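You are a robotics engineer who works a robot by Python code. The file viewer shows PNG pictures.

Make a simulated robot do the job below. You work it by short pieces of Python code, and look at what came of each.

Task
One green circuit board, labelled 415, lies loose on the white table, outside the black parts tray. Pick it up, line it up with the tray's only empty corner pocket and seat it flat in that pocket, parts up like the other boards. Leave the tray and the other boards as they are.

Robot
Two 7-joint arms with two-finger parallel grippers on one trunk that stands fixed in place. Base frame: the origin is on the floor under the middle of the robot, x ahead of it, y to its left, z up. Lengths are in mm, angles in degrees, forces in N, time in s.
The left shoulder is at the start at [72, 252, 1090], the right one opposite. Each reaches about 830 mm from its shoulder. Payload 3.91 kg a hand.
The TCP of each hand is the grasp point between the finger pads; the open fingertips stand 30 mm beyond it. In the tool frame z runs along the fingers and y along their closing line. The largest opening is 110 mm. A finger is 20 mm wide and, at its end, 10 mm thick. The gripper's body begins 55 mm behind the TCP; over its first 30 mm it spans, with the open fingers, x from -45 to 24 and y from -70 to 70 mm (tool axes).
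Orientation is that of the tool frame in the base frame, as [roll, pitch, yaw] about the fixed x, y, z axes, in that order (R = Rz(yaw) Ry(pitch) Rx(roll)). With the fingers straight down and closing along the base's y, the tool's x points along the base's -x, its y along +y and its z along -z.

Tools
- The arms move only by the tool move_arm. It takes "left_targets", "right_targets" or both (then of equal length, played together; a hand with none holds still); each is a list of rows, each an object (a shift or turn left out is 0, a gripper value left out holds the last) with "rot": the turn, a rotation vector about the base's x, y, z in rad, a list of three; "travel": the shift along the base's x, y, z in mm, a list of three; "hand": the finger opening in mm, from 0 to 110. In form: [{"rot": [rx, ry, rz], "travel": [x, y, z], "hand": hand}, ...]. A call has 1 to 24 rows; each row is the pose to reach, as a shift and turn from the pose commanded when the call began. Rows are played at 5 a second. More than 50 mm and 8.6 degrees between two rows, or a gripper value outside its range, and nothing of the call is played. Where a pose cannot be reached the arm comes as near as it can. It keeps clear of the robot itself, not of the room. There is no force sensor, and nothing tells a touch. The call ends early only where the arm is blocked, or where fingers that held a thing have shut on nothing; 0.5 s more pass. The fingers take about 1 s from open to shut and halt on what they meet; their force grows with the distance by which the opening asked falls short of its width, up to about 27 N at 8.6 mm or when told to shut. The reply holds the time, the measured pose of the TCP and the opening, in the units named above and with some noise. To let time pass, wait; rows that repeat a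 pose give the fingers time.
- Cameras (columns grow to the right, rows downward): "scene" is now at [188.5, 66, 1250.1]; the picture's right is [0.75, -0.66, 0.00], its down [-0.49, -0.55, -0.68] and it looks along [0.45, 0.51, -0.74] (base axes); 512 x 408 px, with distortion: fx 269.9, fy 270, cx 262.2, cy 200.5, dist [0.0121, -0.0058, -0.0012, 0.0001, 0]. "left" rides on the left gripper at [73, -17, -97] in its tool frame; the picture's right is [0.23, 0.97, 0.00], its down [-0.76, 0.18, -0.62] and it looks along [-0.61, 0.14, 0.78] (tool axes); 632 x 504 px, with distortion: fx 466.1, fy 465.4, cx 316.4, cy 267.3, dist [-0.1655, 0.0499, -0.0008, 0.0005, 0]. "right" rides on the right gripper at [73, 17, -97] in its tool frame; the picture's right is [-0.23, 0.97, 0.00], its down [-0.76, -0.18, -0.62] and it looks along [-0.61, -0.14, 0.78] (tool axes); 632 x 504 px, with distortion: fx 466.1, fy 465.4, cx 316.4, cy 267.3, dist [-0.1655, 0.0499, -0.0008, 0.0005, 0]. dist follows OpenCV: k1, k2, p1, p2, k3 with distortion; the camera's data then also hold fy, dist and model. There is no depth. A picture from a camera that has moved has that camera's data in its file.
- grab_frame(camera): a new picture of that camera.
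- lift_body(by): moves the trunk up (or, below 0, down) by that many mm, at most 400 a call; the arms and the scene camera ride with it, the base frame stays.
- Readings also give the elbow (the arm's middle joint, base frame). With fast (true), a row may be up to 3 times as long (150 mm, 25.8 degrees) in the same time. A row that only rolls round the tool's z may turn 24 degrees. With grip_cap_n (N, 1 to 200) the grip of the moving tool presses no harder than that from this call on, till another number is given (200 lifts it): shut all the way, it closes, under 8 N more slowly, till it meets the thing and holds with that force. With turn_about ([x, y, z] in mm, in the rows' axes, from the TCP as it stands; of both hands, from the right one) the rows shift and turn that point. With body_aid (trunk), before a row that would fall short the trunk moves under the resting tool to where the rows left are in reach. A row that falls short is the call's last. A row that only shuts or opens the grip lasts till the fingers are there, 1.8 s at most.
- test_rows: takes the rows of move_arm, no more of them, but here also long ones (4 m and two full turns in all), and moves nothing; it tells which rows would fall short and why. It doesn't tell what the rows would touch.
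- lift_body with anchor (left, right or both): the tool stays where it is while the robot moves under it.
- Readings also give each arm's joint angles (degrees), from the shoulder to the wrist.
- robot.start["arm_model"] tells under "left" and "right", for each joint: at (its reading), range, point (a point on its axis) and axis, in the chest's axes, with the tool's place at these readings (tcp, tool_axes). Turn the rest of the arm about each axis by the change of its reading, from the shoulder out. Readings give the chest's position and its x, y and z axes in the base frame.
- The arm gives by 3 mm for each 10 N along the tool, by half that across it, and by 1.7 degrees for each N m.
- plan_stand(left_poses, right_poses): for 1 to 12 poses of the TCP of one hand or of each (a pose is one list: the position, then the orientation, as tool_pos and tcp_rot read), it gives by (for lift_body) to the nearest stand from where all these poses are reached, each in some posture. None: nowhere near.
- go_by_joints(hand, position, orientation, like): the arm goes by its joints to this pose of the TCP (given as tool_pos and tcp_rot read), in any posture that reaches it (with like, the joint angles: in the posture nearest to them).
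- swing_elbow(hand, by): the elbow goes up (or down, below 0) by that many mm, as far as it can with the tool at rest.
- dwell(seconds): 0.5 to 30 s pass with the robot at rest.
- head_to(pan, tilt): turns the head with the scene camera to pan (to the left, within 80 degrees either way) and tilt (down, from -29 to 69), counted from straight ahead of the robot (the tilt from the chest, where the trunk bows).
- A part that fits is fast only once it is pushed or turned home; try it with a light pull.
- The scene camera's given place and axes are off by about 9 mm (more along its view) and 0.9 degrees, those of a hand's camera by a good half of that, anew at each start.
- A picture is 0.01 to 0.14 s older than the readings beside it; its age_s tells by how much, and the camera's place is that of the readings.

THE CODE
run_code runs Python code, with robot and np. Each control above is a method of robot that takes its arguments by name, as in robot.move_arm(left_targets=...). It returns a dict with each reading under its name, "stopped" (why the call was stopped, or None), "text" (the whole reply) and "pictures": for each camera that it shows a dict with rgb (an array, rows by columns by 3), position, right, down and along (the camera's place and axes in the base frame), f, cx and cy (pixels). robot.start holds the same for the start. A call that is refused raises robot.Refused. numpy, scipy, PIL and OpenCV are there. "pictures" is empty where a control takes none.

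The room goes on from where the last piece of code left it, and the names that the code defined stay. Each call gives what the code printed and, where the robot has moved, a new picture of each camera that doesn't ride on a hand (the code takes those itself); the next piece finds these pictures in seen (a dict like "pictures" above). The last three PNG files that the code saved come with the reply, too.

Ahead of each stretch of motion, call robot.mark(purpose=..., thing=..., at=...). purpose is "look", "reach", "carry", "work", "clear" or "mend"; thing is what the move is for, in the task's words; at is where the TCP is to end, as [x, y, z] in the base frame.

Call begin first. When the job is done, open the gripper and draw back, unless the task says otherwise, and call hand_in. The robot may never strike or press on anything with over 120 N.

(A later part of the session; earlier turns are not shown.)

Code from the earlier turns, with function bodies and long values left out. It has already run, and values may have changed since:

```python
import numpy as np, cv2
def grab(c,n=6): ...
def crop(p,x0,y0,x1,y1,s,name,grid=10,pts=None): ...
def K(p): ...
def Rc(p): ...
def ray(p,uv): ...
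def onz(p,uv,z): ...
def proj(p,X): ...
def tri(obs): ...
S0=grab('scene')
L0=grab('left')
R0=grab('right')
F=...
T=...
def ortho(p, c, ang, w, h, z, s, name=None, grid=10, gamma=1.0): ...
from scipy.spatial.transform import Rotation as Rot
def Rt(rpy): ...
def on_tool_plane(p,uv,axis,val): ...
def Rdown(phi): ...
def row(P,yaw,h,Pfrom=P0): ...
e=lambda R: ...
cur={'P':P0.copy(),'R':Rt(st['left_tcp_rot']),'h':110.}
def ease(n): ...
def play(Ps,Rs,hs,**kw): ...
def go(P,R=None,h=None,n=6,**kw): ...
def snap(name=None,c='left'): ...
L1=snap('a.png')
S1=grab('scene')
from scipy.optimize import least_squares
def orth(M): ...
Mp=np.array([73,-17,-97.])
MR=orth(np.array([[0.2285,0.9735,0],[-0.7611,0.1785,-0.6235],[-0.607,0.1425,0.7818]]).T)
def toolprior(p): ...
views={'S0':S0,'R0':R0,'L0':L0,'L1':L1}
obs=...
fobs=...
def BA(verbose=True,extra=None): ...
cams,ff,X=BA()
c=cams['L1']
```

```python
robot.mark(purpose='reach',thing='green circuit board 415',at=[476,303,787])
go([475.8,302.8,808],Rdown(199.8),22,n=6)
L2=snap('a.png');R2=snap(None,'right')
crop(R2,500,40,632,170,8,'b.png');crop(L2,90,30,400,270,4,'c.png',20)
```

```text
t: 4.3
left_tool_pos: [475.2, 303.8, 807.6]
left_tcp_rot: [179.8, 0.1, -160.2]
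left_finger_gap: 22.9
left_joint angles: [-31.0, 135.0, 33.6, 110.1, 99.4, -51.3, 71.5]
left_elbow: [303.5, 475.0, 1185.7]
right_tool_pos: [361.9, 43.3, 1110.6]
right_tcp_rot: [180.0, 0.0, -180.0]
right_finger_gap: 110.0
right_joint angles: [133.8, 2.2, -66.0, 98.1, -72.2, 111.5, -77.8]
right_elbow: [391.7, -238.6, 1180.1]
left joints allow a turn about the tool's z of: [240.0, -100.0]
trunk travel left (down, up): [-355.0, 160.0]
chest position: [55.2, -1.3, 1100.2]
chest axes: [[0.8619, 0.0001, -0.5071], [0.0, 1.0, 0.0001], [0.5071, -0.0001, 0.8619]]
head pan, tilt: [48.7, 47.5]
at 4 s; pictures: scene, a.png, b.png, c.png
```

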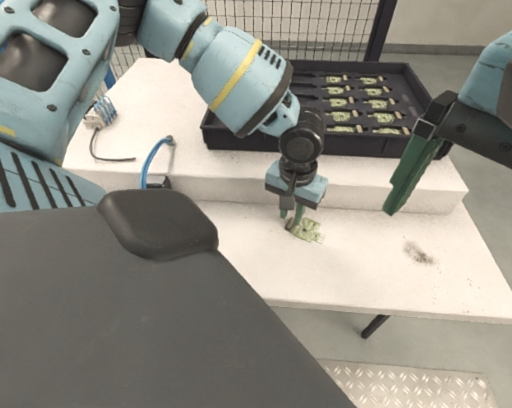

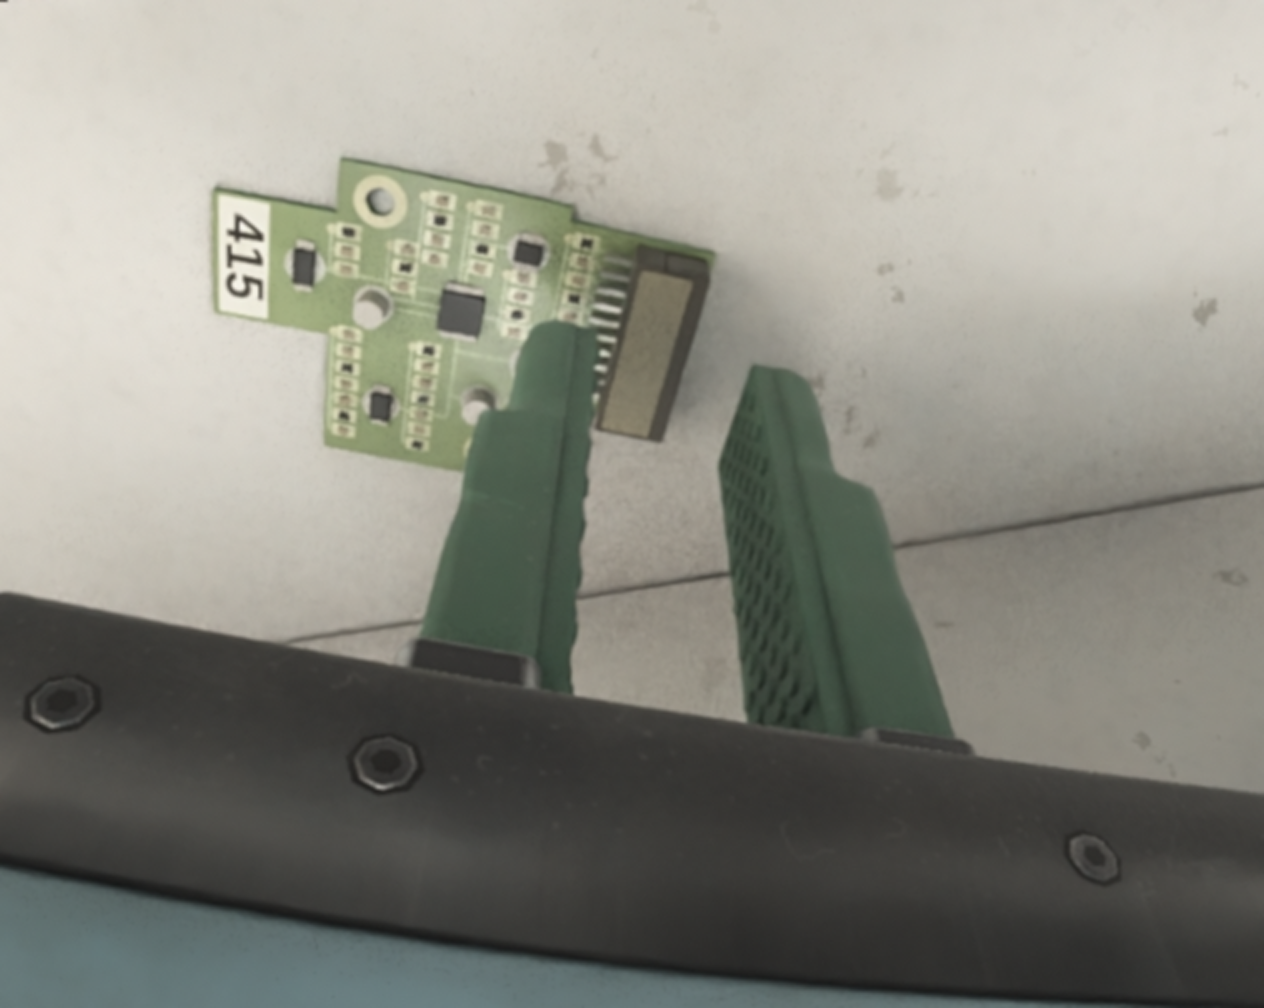

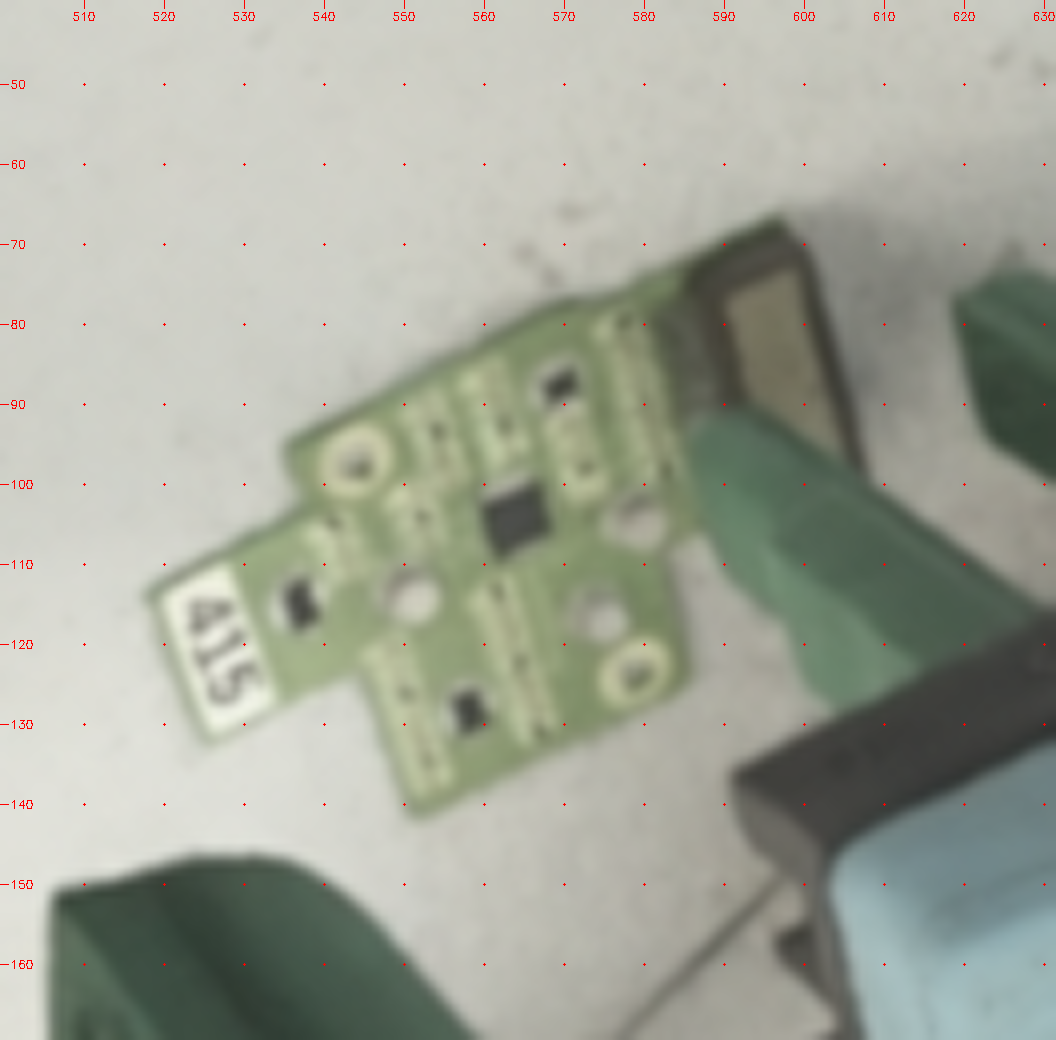

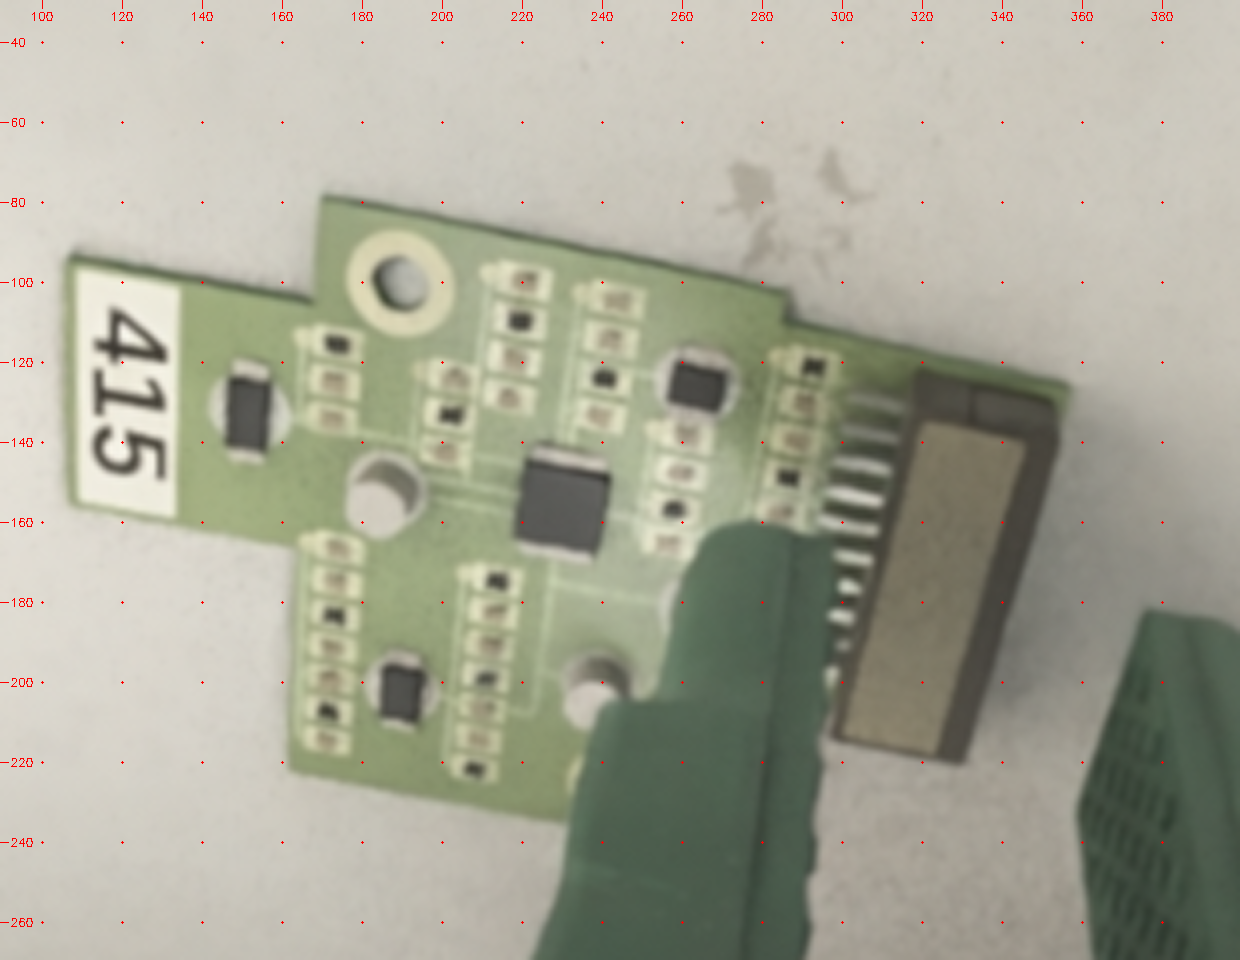

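```python
views['L2']=L2
obs=[o for o in obs if o[0]!='stain']
for k,uv in {'chip':(230,155.5),'chipL':(151.6,132.9),'chipW':(190,203.2),'chipC':(264,126.4),'hole1':(189.6,100.3),'c_lab1':(105.6,94.3),'c_lab2':(106.3,155.7),'c_main':(169.7,79.3)}.items(): obs.append((k,'L2',uv,1.0 if k.startswith('c_') else 0.4))
for k,(a,b) in {'t1':((288.5,50.8),(320.5,134.3)),'t2':((305.6,54.8),(346.3,140)),'t3':((294.2,111.4),(323.5,218)),'t4':((278.2,108.6),(300.3,213.5)),
 'r1':((195.1,43.5),(174,115.5)),'r2':((224.7,39),(219.7,109.6)),'r3':((238.3,48.5),(240.7,124)),'r4':((272.2,45.4),(293,121.3)),'r5':((268.6,65),(286.7,149)),'r6':((250,71.2),(258,157)),'r7':((213.3,55.4),(202.4,133.1)),'r8':((220.8,84.6),(213.8,174.8)),'r9':((216.9,120.4),(208,221.7)),'r10':((192,110),(171.6,207.3)),
 'cap1':((201.8,70.5),(183.7,157.2)),'sp4':((261.5,16.5),(277,76))}.items(): obs+=[(k,'L1',a,.5),(k,'L2',b,.5)]
obs+=[('t1','R0',(589.8,76.6),.7),('t2','R0',(599,72.3),.7),('t3','R0',(605.5,100),.7),('t4','R0',(596.7,104.3),.7),('cap1','R0',(551.5,114.6),.7),('sp1','L2',(601.8,155.5),1),('sp4','R0',(565.2,71.3),.7),
('r1','R0',(541.4,105),.5),('r2','R0',(554.2,93.5),.5),('r3','R0',(562.7,92.6),.5),('r4','R0',(577.7,80),.5),('r6','R0',(572.8,98.1),.5),('r7','R0',(552.3,104.1),.5),('r8','R0',(561.8,114.1),.5),('r10','R0',(553,135),.5)]
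fobs+=[('a',1,22.9,(375.6,181.6)),('b',1,22.9,(358.5,232))]
cams,ff,X=BA()
print(cams['L2']['P'],cur['P'])
ortho(cams['L2'],X['chip'],109.8,110,80,X['hole1'][2],10,'a.png',5);ortho(cams['L2'],X['chip'],109.8,110,80,X['conn'][2],10,'b.png',5);
crop(L2,280,105,380,230,9,'c.png')
```

```text
cost 18.891742108058992 297 153
[[-3.55  1.88 -2.28  0.22 -0.32 -0.28]
 [ 1.24  2.7  -4.69 -0.63 -0.41 -0.51]
 [-1.61 -5.12  5.05 -0.39  0.19 -0.01]
 [-0.04  0.11 -0.05  0.01  0.    0.05]
 [-0.07 -0.1  -0.03  0.02  0.   -0.06]
 [-0.02  0.02  0.05 -0.    0.02 -0.03]]
sd mount [0.5  0.62 0.83 0.18 0.17 0.1 ] {'a': array([ 9.46,  0.76, 29.9 ]), 'b': array([-9.47,  0.72, 29.42])}
c_lab1 [494.26 223.26 751.44] [1.13 0.7  2.1 ] [('S0', [0.0, -0.6]), ('L0', [-0.3, 0.8]), ('R0', [0.0, 0.7]), ('L1', [0.5, 0.3]), ('L2', [-0.0, -0.6])]
c_lab2 [517.01 231.33 751.66] [1.28 0.69 2.11] [('S0', [-0.2, 0.1]), ('L0', [-0.3, -0.7]), ('R0', [-0.3, 0.4]), ('L1', [0.4, 0.0]), ('L2', [-0.1, 0.2])]
c_main [477.88 240.93 751.4 ] [1.05 0.65 2.2 ] [('S0', [0.2, -0.5]), ('L0', [-0.0, 0.6]), ('R0', [0.1, 0.2]), ('L1', [0.5, 0.5]), ('L2', [-0.2, -0.6])]
cap1 [498.67 257.24 757.31] [1.05 0.59 1.87] [('L1', [-0.3, 0.2]), ('L2', [0.1, -0.2]), ('R0', [0.4, 0.1])]
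chip [491.94 271.55 752.27] [0.91 0.6  1.65] [('S0', [0.1, 0.0]), ('L0', [-0.0, -0.2]), ('R0', [-0.3, -0.2]), ('L1', [-0.2, -0.1]), ('L2', [0.2, 0.3])]
chipA [611.55 575.06 864.95] [3.39 1.79 4.05] [('S0', [-0.1, 0.1]), ('L0', [-0.0, 0.1])]
chipB [689.38 496.56 865.92] [3.46 1.28 3.5 ] [('S0', [0.1, -0.1]), ('L0', [0.0, -0.0])]
chipC [475.28 276.38 752.89] [0.85 0.6  1.64] [('S0', [0.3, 0.2]), ('L0', [-0.0, 0.1]), ('R0', [0.2, -0.1]), ('L1', [0.1, 0.1]), ('L2', [-0.1, -0.1])]
chipD [662.62 626.31 864.9 ] [4.6  2.61 4.83] [('S0', [0.0, -0.0]), ('L0', [0.0, -0.0])]
chipL [498.6  243.21 752.86] [0.93 0.59 1.62] [('S0', [0.1, -0.1]), ('L0', [-0.0, 0.0]), ('R0', [0.1, -0.0]), ('L1', [0.0, 0.2]), ('L2', [-0.0, -0.1])]
chipW [517.58 267.08 753.36] [1.   0.62 1.64] [('S0', [-0.3, 0.1]), ('L0', [-0.0, 0.2]), ('R0', [0.4, 0.1]), ('L1', [-0.0, 0.3]), ('L2', [-0.1, -0.3])]
conn [477.55 302.18 760.75] [0.85 0.63 1.65] [('S0', [-0.2, 0.0]), ('L0', [0.2, 0.3]), ('R0', [0.1, 0.2]), ('L1', [-0.0, -0.3])]
connA [637.82 553.3  872.71] [3.48 1.6  3.84] [('S0', [-0.2, 0.2]), ('L0', [-0.0, 0.1])]
connC [666.42 424.21 872.44] [2.67 1.   2.85] [('S0', [-0.1, 0.1]), ('L0', [-0.0, 0.0])]
grom [379.31 645.84 845.29] [2.4  3.87 6.43] [('S0', [-0.6, 0.3]), ('L0', [-0.3, 0.4])]
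hole1 [480.67 250.11 752.69] [0.88 0.58 1.65] [('L0', [-0.0, -0.2]), ('R0', [-0.1, 0.0]), ('L1', [0.1, -0.0]), ('L2', [-0.1, 0.1])]
hole2 [516.37 289.46 753.01] [1.   0.66 1.75] [('L0', [0.1, -0.1]), ('R0', [0.1, -0.3]), ('L1', [-0.2, 0.1])]
pock_notch [606.99 496.11 872.5 ] [2.69 1.11 3.22] [('S0', [0.2, -0.2]), ('L0', [0.0, -0.1])]
pocket_far_lab [539.72 570.63 871.71] [2.66 1.63 3.85] [('S0', [0.2, -0.2]), ('L0', [0.1, -0.1])]
r1 [488.54 247.64 752.59] [0.94 0.59 1.74] [('L1', [0.2, -0.1]), ('L2', [-0.1, -0.0]), ('R0', [-0.0, 0.2])]
r10 [524.11 261.68 752.36] [1.11 0.63 1.77] [('L1', [0.0, -0.0]), ('L2', [-0.0, 0.1]), ('R0', [-0.1, -0.1])]
r2 [478.27 260.49 752.6 ] [0.91 0.59 1.81] [('L1', [0.1, -0.2]), ('L2', [-0.1, 0.2]), ('R0', [-0.1, -0.1])]
r3 [478.84 269.11 753.1 ] [0.93 0.6  1.85] [('L1', [0.1, -0.2]), ('L2', [-0.0, 0.2]), ('R0', [-0.2, 0.0])]
r4 [468.05 283.9  753.57] [0.88 0.63 1.92] [('L1', [-0.2, -0.0]), ('L2', [0.1, 0.1]), ('R0', [-0.1, -0.1])]
r5 [478.46 287.52 752.63] [1.04 0.66 2.26] [('L1', [-0.0, 0.0]), ('L2', [0.0, -0.0])]
r6 [486.61 280.33 753.02] [0.97 0.63 1.87] [('L1', [-0.0, -0.1]), ('L2', [0.1, 0.1]), ('R0', [-0.1, 0.0])]
r7 [489.3  259.06 752.53] [0.96 0.59 1.79] [('L1', [0.2, -0.1]), ('L2', [-0.1, 0.1]), ('R0', [-0.1, -0.1])]
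r8 [501.83 269.78 752.92] [1.02 0.62 1.8 ] [('L1', [0.1, 0.1]), ('L2', [-0.1, 0.0]), ('R0', [-0.0, -0.2])]
r9 [522.62 277.   751.97] [1.28 0.65 2.08] [('L1', [-0.2, -0.0]), ('L2', [0.1, 0.0])]
sp1 [413.68 388.64 750.38] [0.77 0.79 1.35] [('L0', [-0.1, -0.2]), ('L1', [-0.1, 0.3]), ('L2', [0.1, -0.1])]
sp2 [462.34 497.38 835.79] [0.9  0.92 1.39] [('L0', [-0.0, 0.0]), ('L1', [0.0, -0.1])]
sp3 [461.61 475.3  835.43] [0.81 0.82 1.24] [('L0', [0.0, -0.2]), ('L1', [-0.1, 0.2])]
sp4 [458.57 271.67 749.93] [0.89 0.6  2.18] [('L1', [-0.2, -0.3]), ('L2', [0.2, 0.2]), ('R0', [-0.5, 0.1])]
t1 [464.02 292.43 761.96] [0.87 0.65 1.96] [('L1', [0.2, 0.1]), ('L2', [-0.1, -0.1]), ('R0', [0.4, 0.4])]
t2 [461.19 300.95 761.48] [0.86 0.68 1.95] [('L1', [-0.0, -0.1]), ('L2', [0.1, 0.1]), ('R0', [-0.4, 0.3])]
t3 [491.39 311.8  760.78] [0.99 0.74 1.85] [('L1', [-0.2, 0.1]), ('L2', [0.1, -0.1]), ('R0', [0.0, 0.2])]
t4 [494.82 303.61 760.13] [1.02 0.71 1.87] [('L1', [0.1, 0.1]), ('L2', [-0.1, -0.1]), ('R0', [0.5, 0.2])]
[475.15 303.28 808.2 ] [475.8 302.8 808. ]
at 4 s; pictures: a.png, b.png, c.png
```

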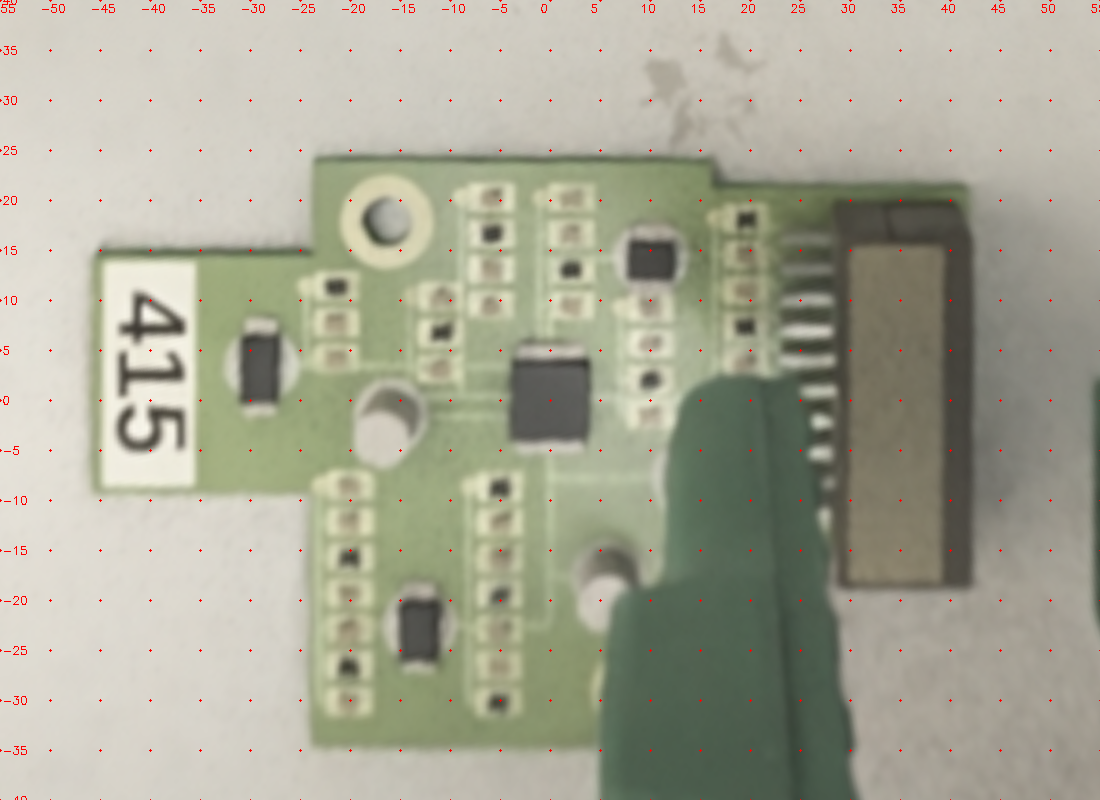

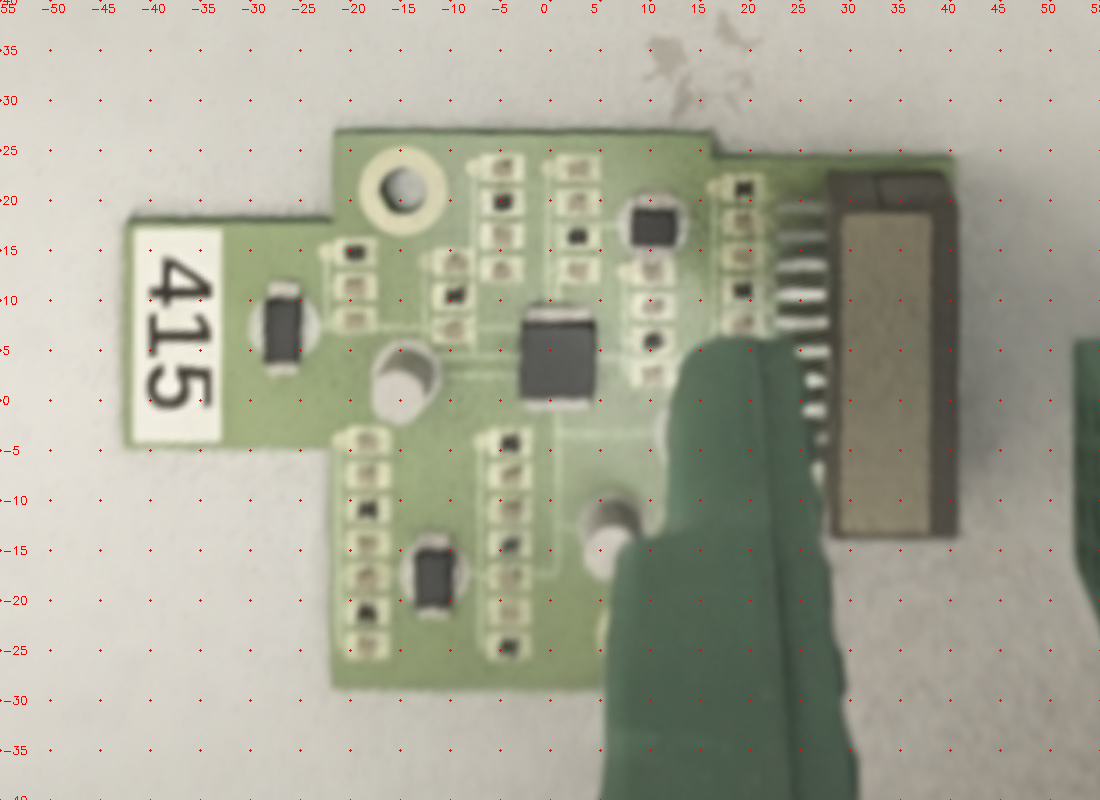

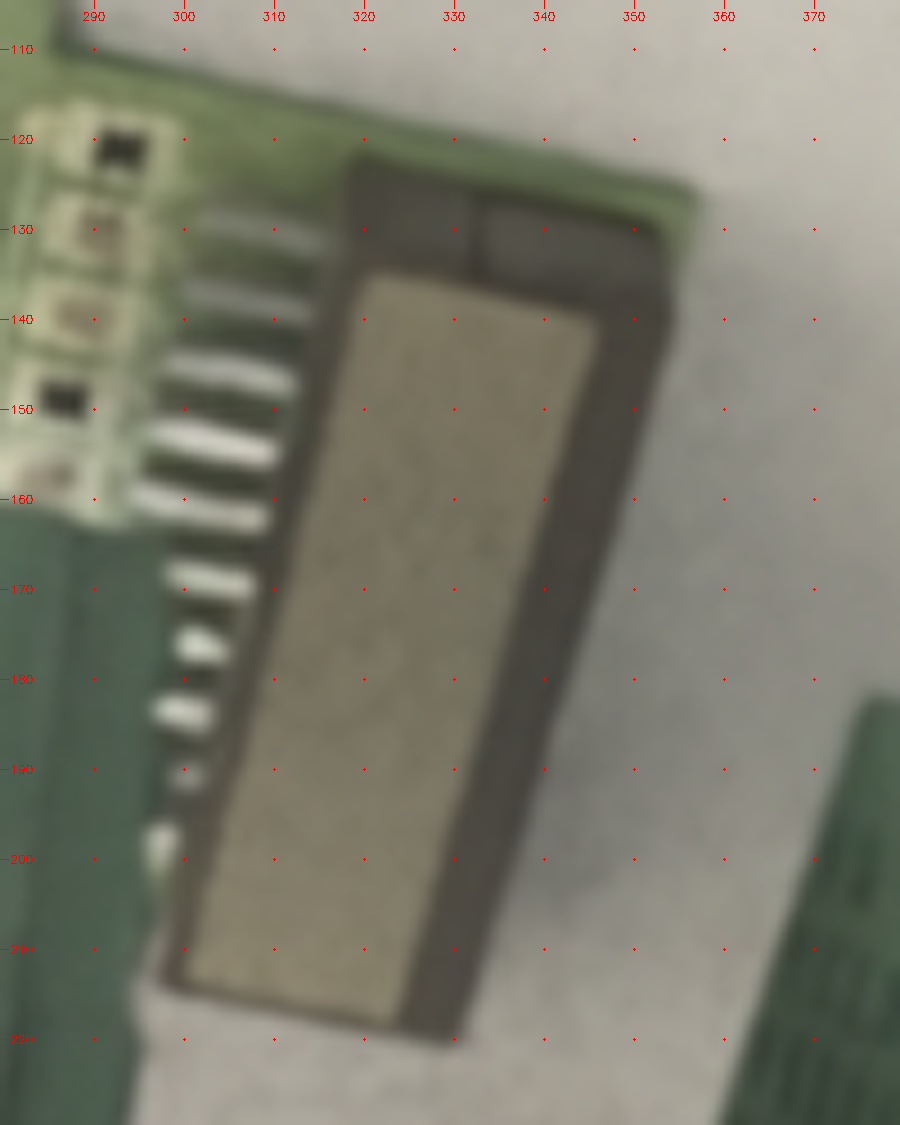

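```python
robot.mark(purpose='reach',thing='green circuit board 415',at=[475.8,301.6,786.2])
go([475.8,301.6,786.2],None,18,n=3)
L3=snap('a.png');R3=snap(None,'right')
crop(R3,500,40,632,170,8,'b.png');crop(L3,80,60,410,290,4,'c.png',20)
```

```text
t: 5.3
left_tool_pos: [474.8, 303.5, 784.6]
left_tcp_rot: [179.8, 0.1, -160.2]
left_finger_gap: 19.1
left_joint angles: [-34.1, 136.2, 33.2, 108.9, 97.6, -48.8, 72.7]
left_elbow: [312.5, 468.2, 1175.5]
right_tool_pos: [362.0, 43.4, 1110.4]
right_tcp_rot: [180.0, 0.0, -180.0]
right_finger_gap: 110.0
right_joint angles: [133.8, 2.2, -66.0, 98.1, -72.2, 111.5, -77.8]
right_elbow: [391.7, -238.6, 1180.1]
left joints allow a turn about the tool's z of: [240.0, -100.0]
trunk travel left (down, up): [-355.0, 160.0]
chest position: [55.3, -1.2, 1100.2]
chest axes: [[0.8619, 0.0, -0.5071], [0.0, 1.0, 0.0], [0.5071, 0.0, 0.8619]]
head pan, tilt: [48.7, 47.5]
at 5 s; pictures: scene, a.png, b.png, c.png
```

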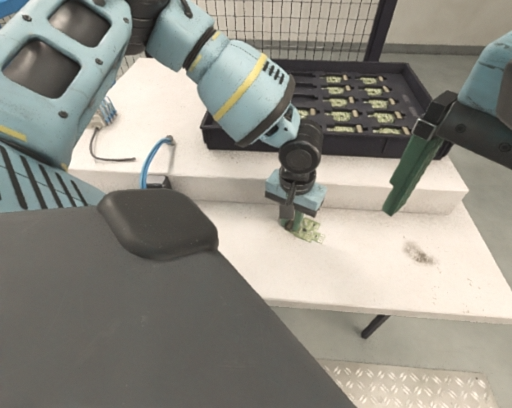

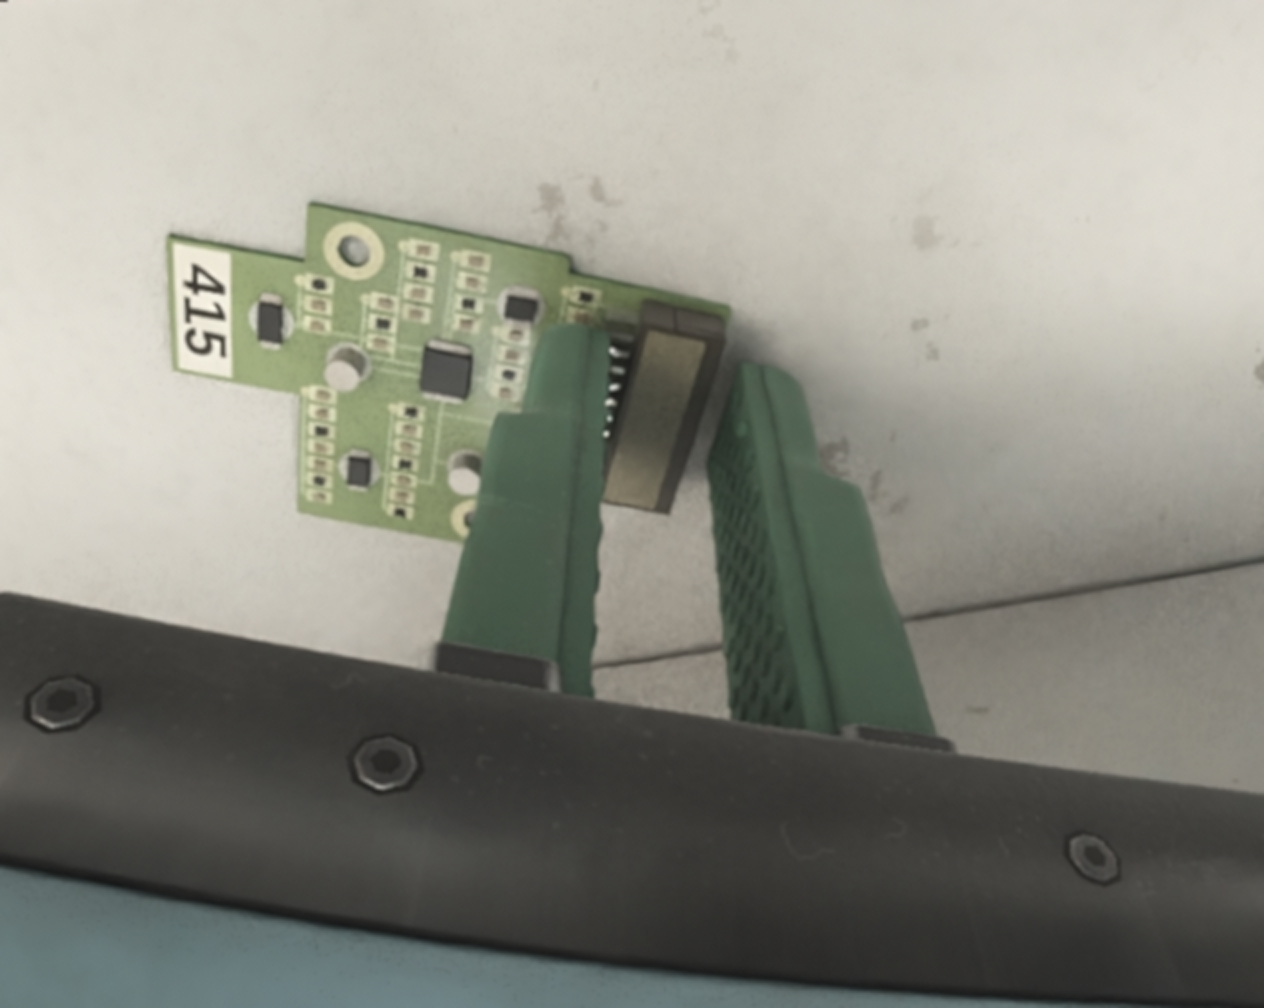

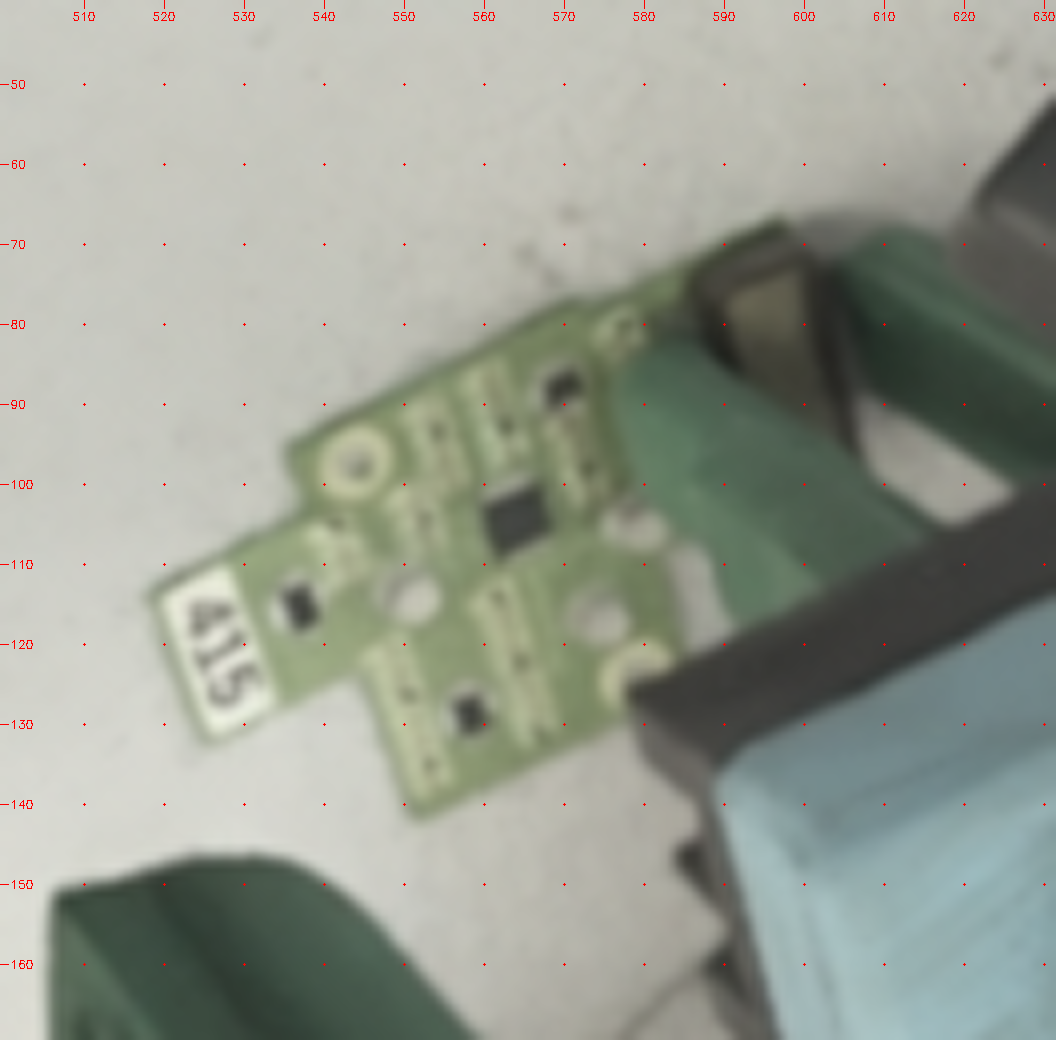

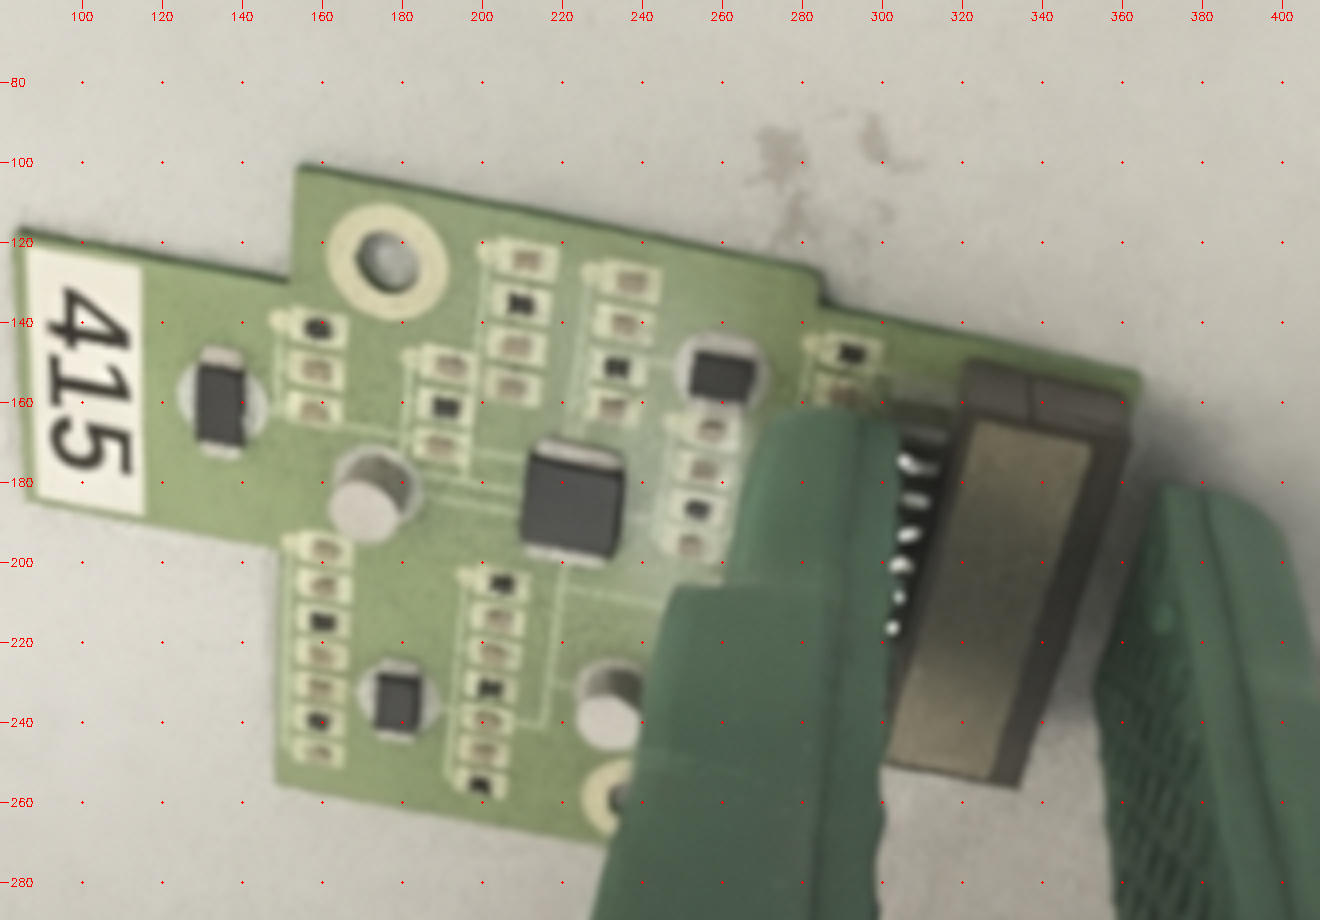

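```python
views['L3']=L3
U3={'chip':(222.5,186.3),'chipL':(134.6,160.6),'chipW':(179.1,235.3),'chipC':(260.4,153.7),'hole1':(176.5,125),'c_lab1':(82.8,117.7),'c_lab2':(86.3,184.7),'c_main':(154,101.8),
't1':(323,164.3),'t2':(353,170.7),'t3':(326.7,254),'r1':(159,141.8),'r2':(209.9,135.5),'r3':(233.9,151.3),'r4':(292.6,147.9),'r6':(254,186.8),'r7':(191.1,161.4),'r8':(205.1,205.4),'r9':(199.6,255.6),'r10':(159.1,239.8),'cap1':(170.5,187.3),'sp4':(275,97.5)}
obs+=[(k,'L3',uv,1.0 if k[:2] in('c_','sp') else .5) for k,uv in U3.items()]
fobs+=[('a',1,19.1,(370,180.3)),('b',1,19.1,(352.8,230.5))]
def flat(X):
    r=np.array([X[f'r{i}'][2] for i in range(1,11)]);t=np.array([X[k][2] for k in('t1','t2','t3','t4','conn')])
    return np.concatenate([(r-r.mean())/.15,(t-t.mean())/.2,[(X['sp1'][2]-X['sp4'][2])/.2,(X['hole1'][2]-X['hole2'][2])/.1]])
cams,ff,X=BA(False,flat)
c=cams['L3'];print(c['P'],Rot.from_matrix(c['R']).as_euler('xyz',degrees=True),toolprior(L3)[0],ff)
for k in ['t1','t2','t3','t4','hole1','hole2','r1','r4','cap1','sp4','sp1']: print(k,X[k],c['R'].T@(X[k]-c['P']))
```

```text
[475.28 302.26 786.15] [ 179.89    0.02 -160.29] [475.28 302.28 785.78] {'a': array([ 9.48,  0.79, 29.93]), 'b': array([-9.47,  0.72, 29.39])}
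t1 [464.5  292.58 760.49] [13.42 -5.53 25.64]
t2 [461.44 301.12 760.48] [13.43  3.54 25.67]
t3 [491.48 311.8  760.46] [-18.46   3.46  25.7 ]
t4 [494.6  303.45 760.44] [-18.58  -5.44  25.71]
hole1 [480.76 250.07 752.23] [ 12.45 -51.05  33.81]
hole2 [516.67 289.49 752.23] [-34.64 -26.05  33.88]
r1 [488.69 247.56 752.17] [  5.84 -56.08  33.87]
r4 [468.4  283.96 752.17] [ 12.66 -14.97  33.94]
cap1 [498.9  257.12 756.65] [ -7.   -50.52  29.4 ]
sp4 [458.52 271.61 749.8 ] [ 26.13 -23.28  36.29]
sp1 [413.69 388.83 749.81] [ 28.79 102.2   36.52]
at 5 s; pictures: none, as the robot has not moved
```

```python
robot.mark(purpose='reach',thing='green circuit board 415',at=[475.8,301.6,786.2])
r=play([cur['P']],[cur['R']],[0],grip_cap_n=20)
L4=snap('a.png')
if r['left_finger_gap']>8:
    robot.mark(purpose='carry',thing='green circuit board 415',at=[472,298,850])
    go([472,298,850],n=5)
    L5=snap('b.png');R5=snap(None,'right');crop(R5,480,40,632,220,6,'c.png')
```

```text
t: 6.3
left_tool_pos: [474.7, 303.5, 784.7]
left_tcp_rot: [179.8, 0.1, -160.2]
left_finger_gap: 12.3
left_joint angles: [-34.0, 136.2, 33.2, 108.9, 97.6, -48.8, 72.7]
left_elbow: [309.4, 470.4, 1176.1]
right_tool_pos: [361.9, 43.5, 1110.4]
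right_tcp_rot: [180.0, 0.0, -180.0]
right_finger_gap: 110.0
right_joint angles: [133.8, 2.2, -66.0, 98.1, -72.2, 111.5, -77.8]
right_elbow: [391.7, -238.6, 1180.1]
left joints allow a turn about the tool's z of: [240.0, -100.0]
trunk travel left (down, up): [-355.0, 160.0]
chest position: [55.2, -1.2, 1100.2]
chest axes: [[0.8619, 0.0, -0.5071], [0.0, 1.0, 0.0], [0.5071, 0.0, 0.8619]]
head pan, tilt: [48.7, 47.5]
t: 7.7
left_tool_pos: [472.3, 299.3, 849.8]
left_tcp_rot: [179.8, 0.1, -160.2]
left_finger_gap: 12.3
left_joint angles: [-24.9, 133.8, 34.6, 112.7, 103.1, -55.9, 70.7]
left_elbow: [286.8, 479.9, 1209.4]
right_tool_pos: [361.9, 43.5, 1110.4]
right_tcp_rot: [180.0, 0.0, -180.0]
right_finger_gap: 110.0
right_joint angles: [133.8, 2.2, -66.0, 98.1, -72.2, 111.5, -77.8]
right_elbow: [391.7, -238.6, 1180.1]
left joints allow a turn about the tool's z of: [240.0, -110.0]
trunk travel left (down, up): [-355.0, 160.0]
chest position: [55.2, -1.2, 1100.2]
chest axes: [[0.8619, 0.0, -0.5071], [0.0, 1.0, 0.0], [0.5071, 0.0, 0.8619]]
head pan, tilt: [48.7, 47.5]
at 8 s; pictures: scene, a.png, b.png, c.png
```

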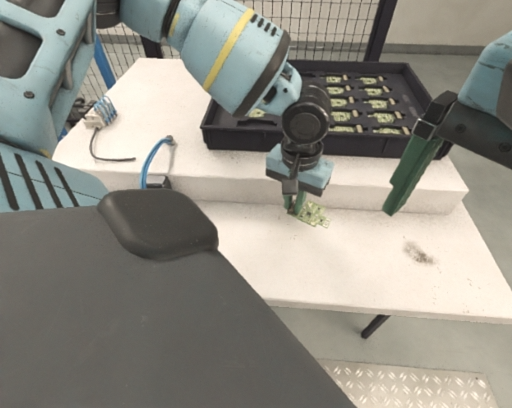

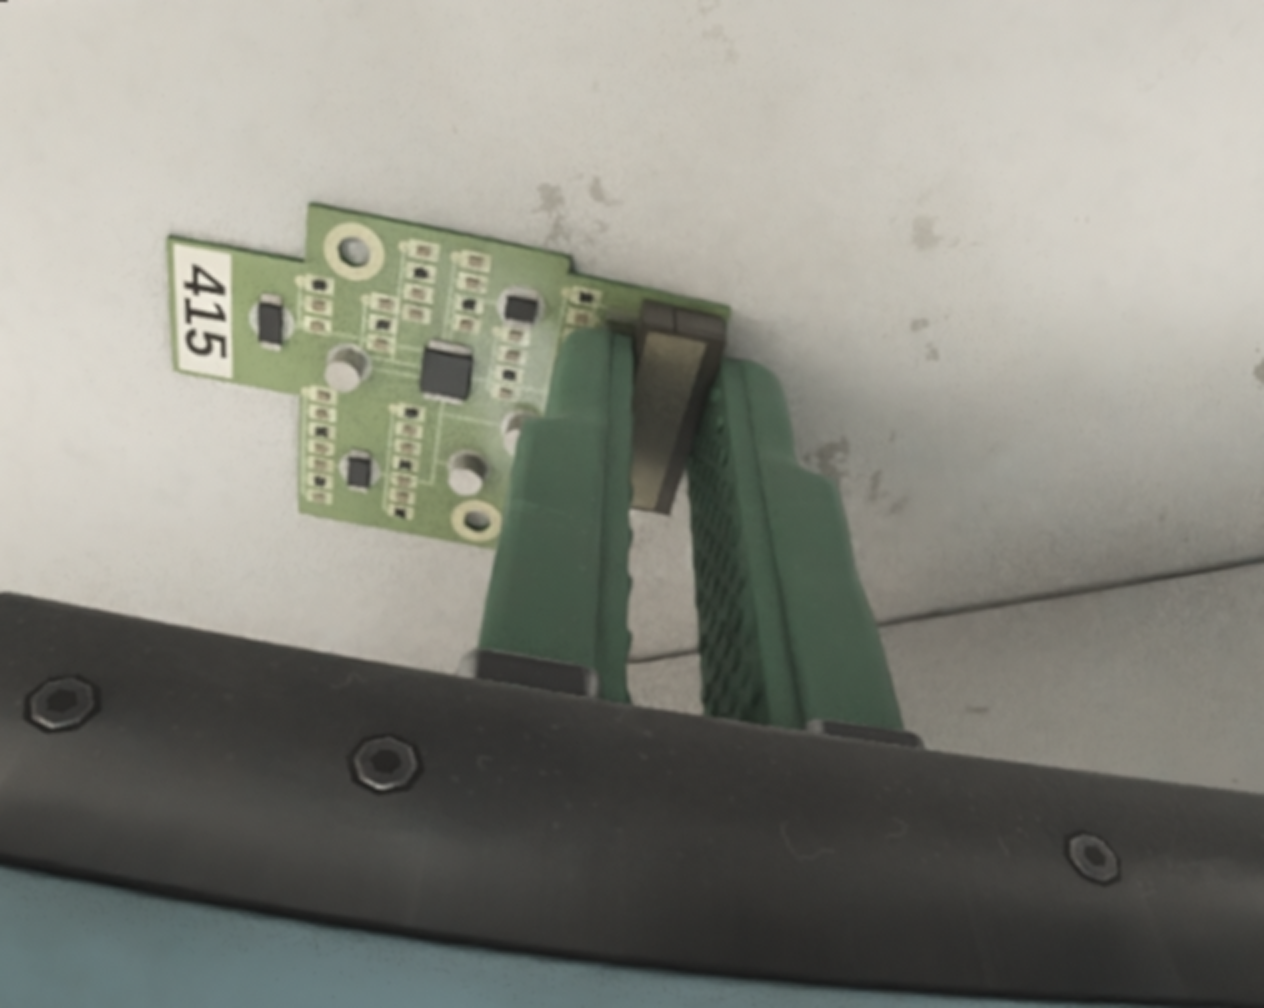

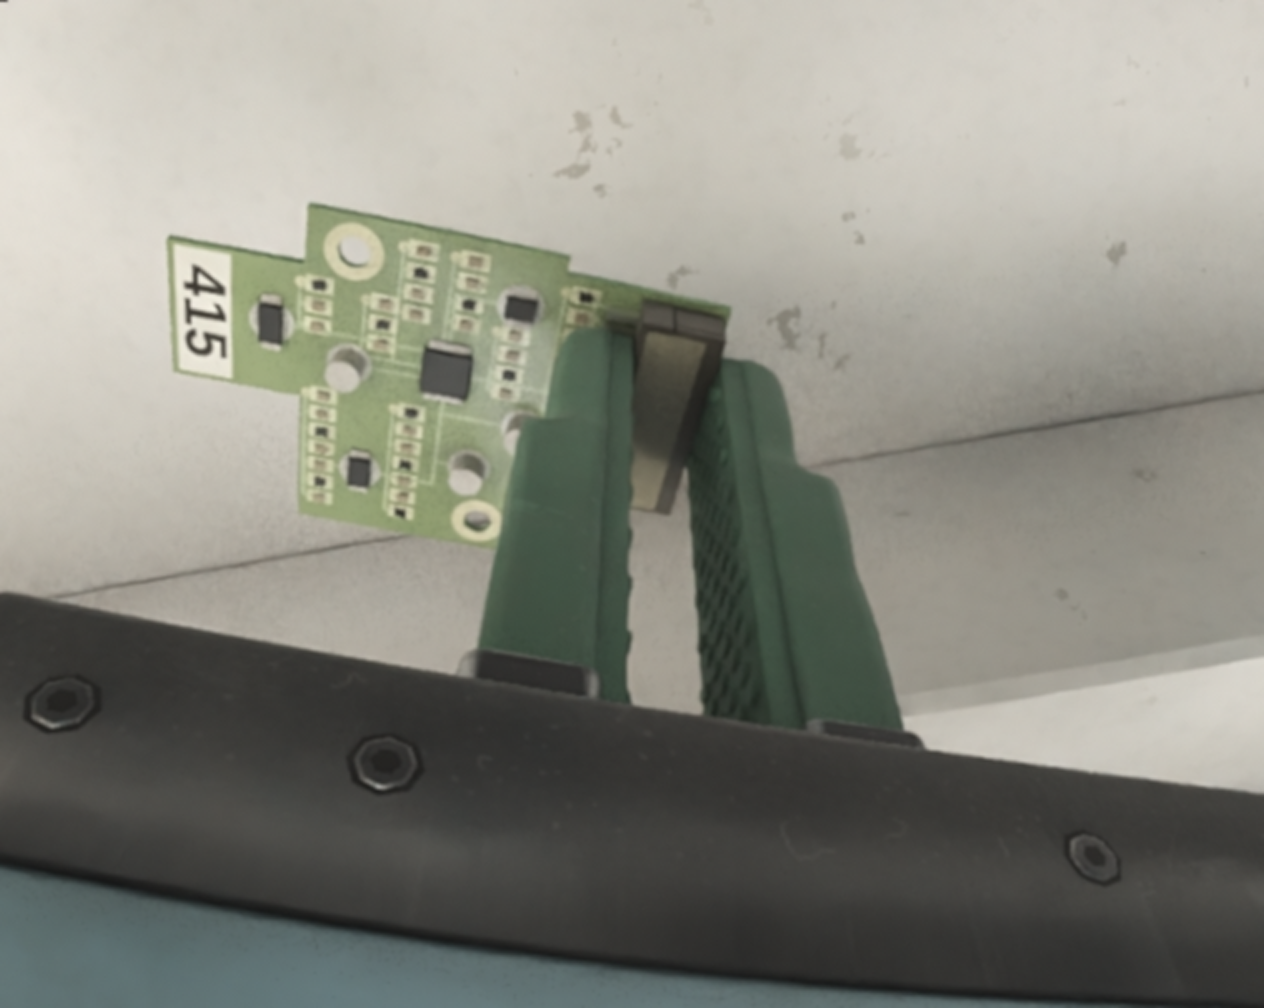

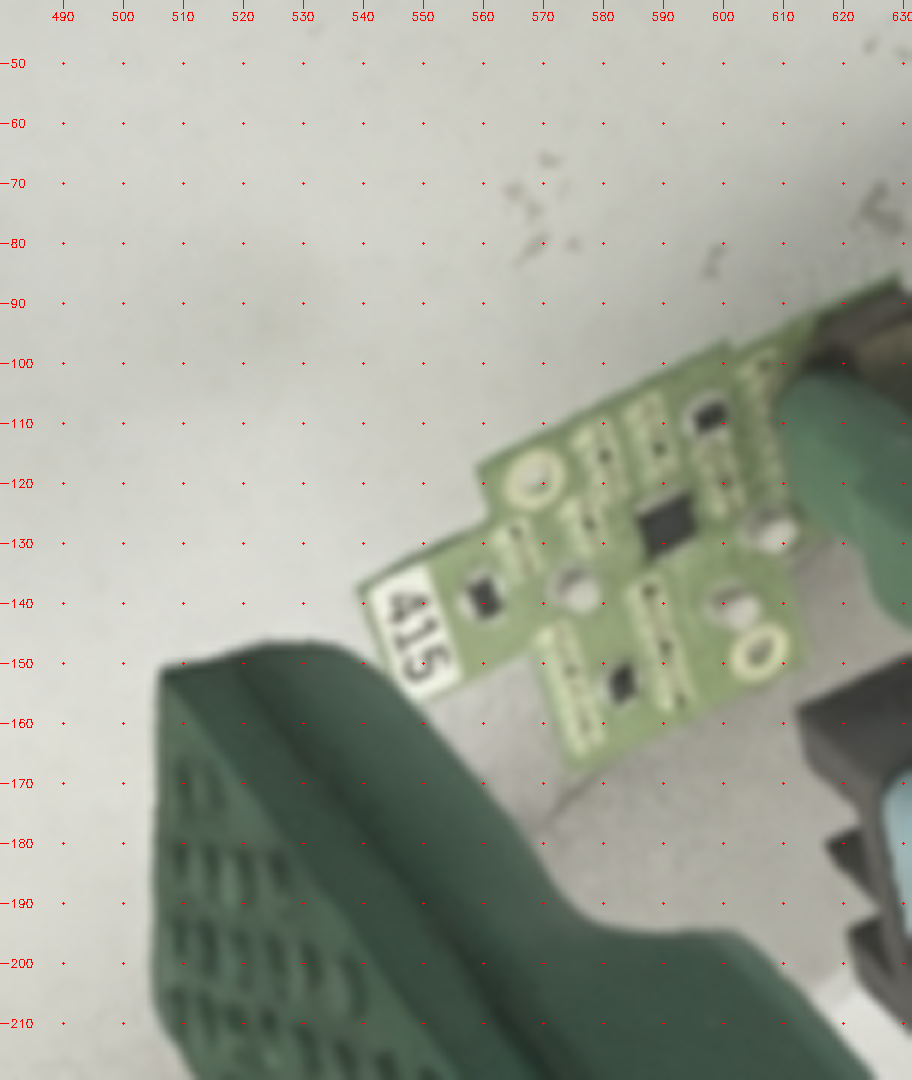

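```python
def camat(p,P,R):
    t=cams['tool'];M=R@Rc(t);q=dict(p);q.update(position=P+R@t['position'],right=M[:,0],down=M[:,1],along=M[:,2],P=np.array(P,float),R=R);return q
# hand frame: tool x at 90deg -> X = tool y, Y = tool x, Z=-tool z
ortho(camat(L5,np.zeros(3),Rdown(90)),(-35,-10),0,110,80,-34.4,11,'a.png',5)
ortho(cams['L0'],(570,530),-45,160,140,872,7,'b.png',5,gamma=0.7)
ortho(cams['L0'],(650,500),-45,360,240,872,3.5,'c.png',20,gamma=0.7)
for a,b in [('chipA','chipB'),('chipA','chipD')]:
    d=X[b]-X[a];print(X[a],X[b],np.degrees(np.arctan2(d[1],d[0])),np.linalg.norm(d))
print(X['connA'],X['connC'],X['pock_notch'],X['pocket_far_lab'])
print(tri([(cams['S0'],(200,126.5)),(cams['L0'],(418,165))]))
```

```text
[611.82 575.32 864.62] [689.73 496.74 865.6 ] -45.24797930561118 110.65928056623746
[611.82 575.32 864.62] [662.99 626.65 864.54] 45.088013795354385 72.47780397792391
[638.12 553.54 872.39] [666.71 424.32 872.14] [607.23 496.28 872.21] [539.89 570.88 871.41]
(array([428.95, 565.81, 901.35]), [array([-0.5,  0.3]), array([-0.8,  1.4])])
at 8 s; pictures: a.png, b.png, c.png
```

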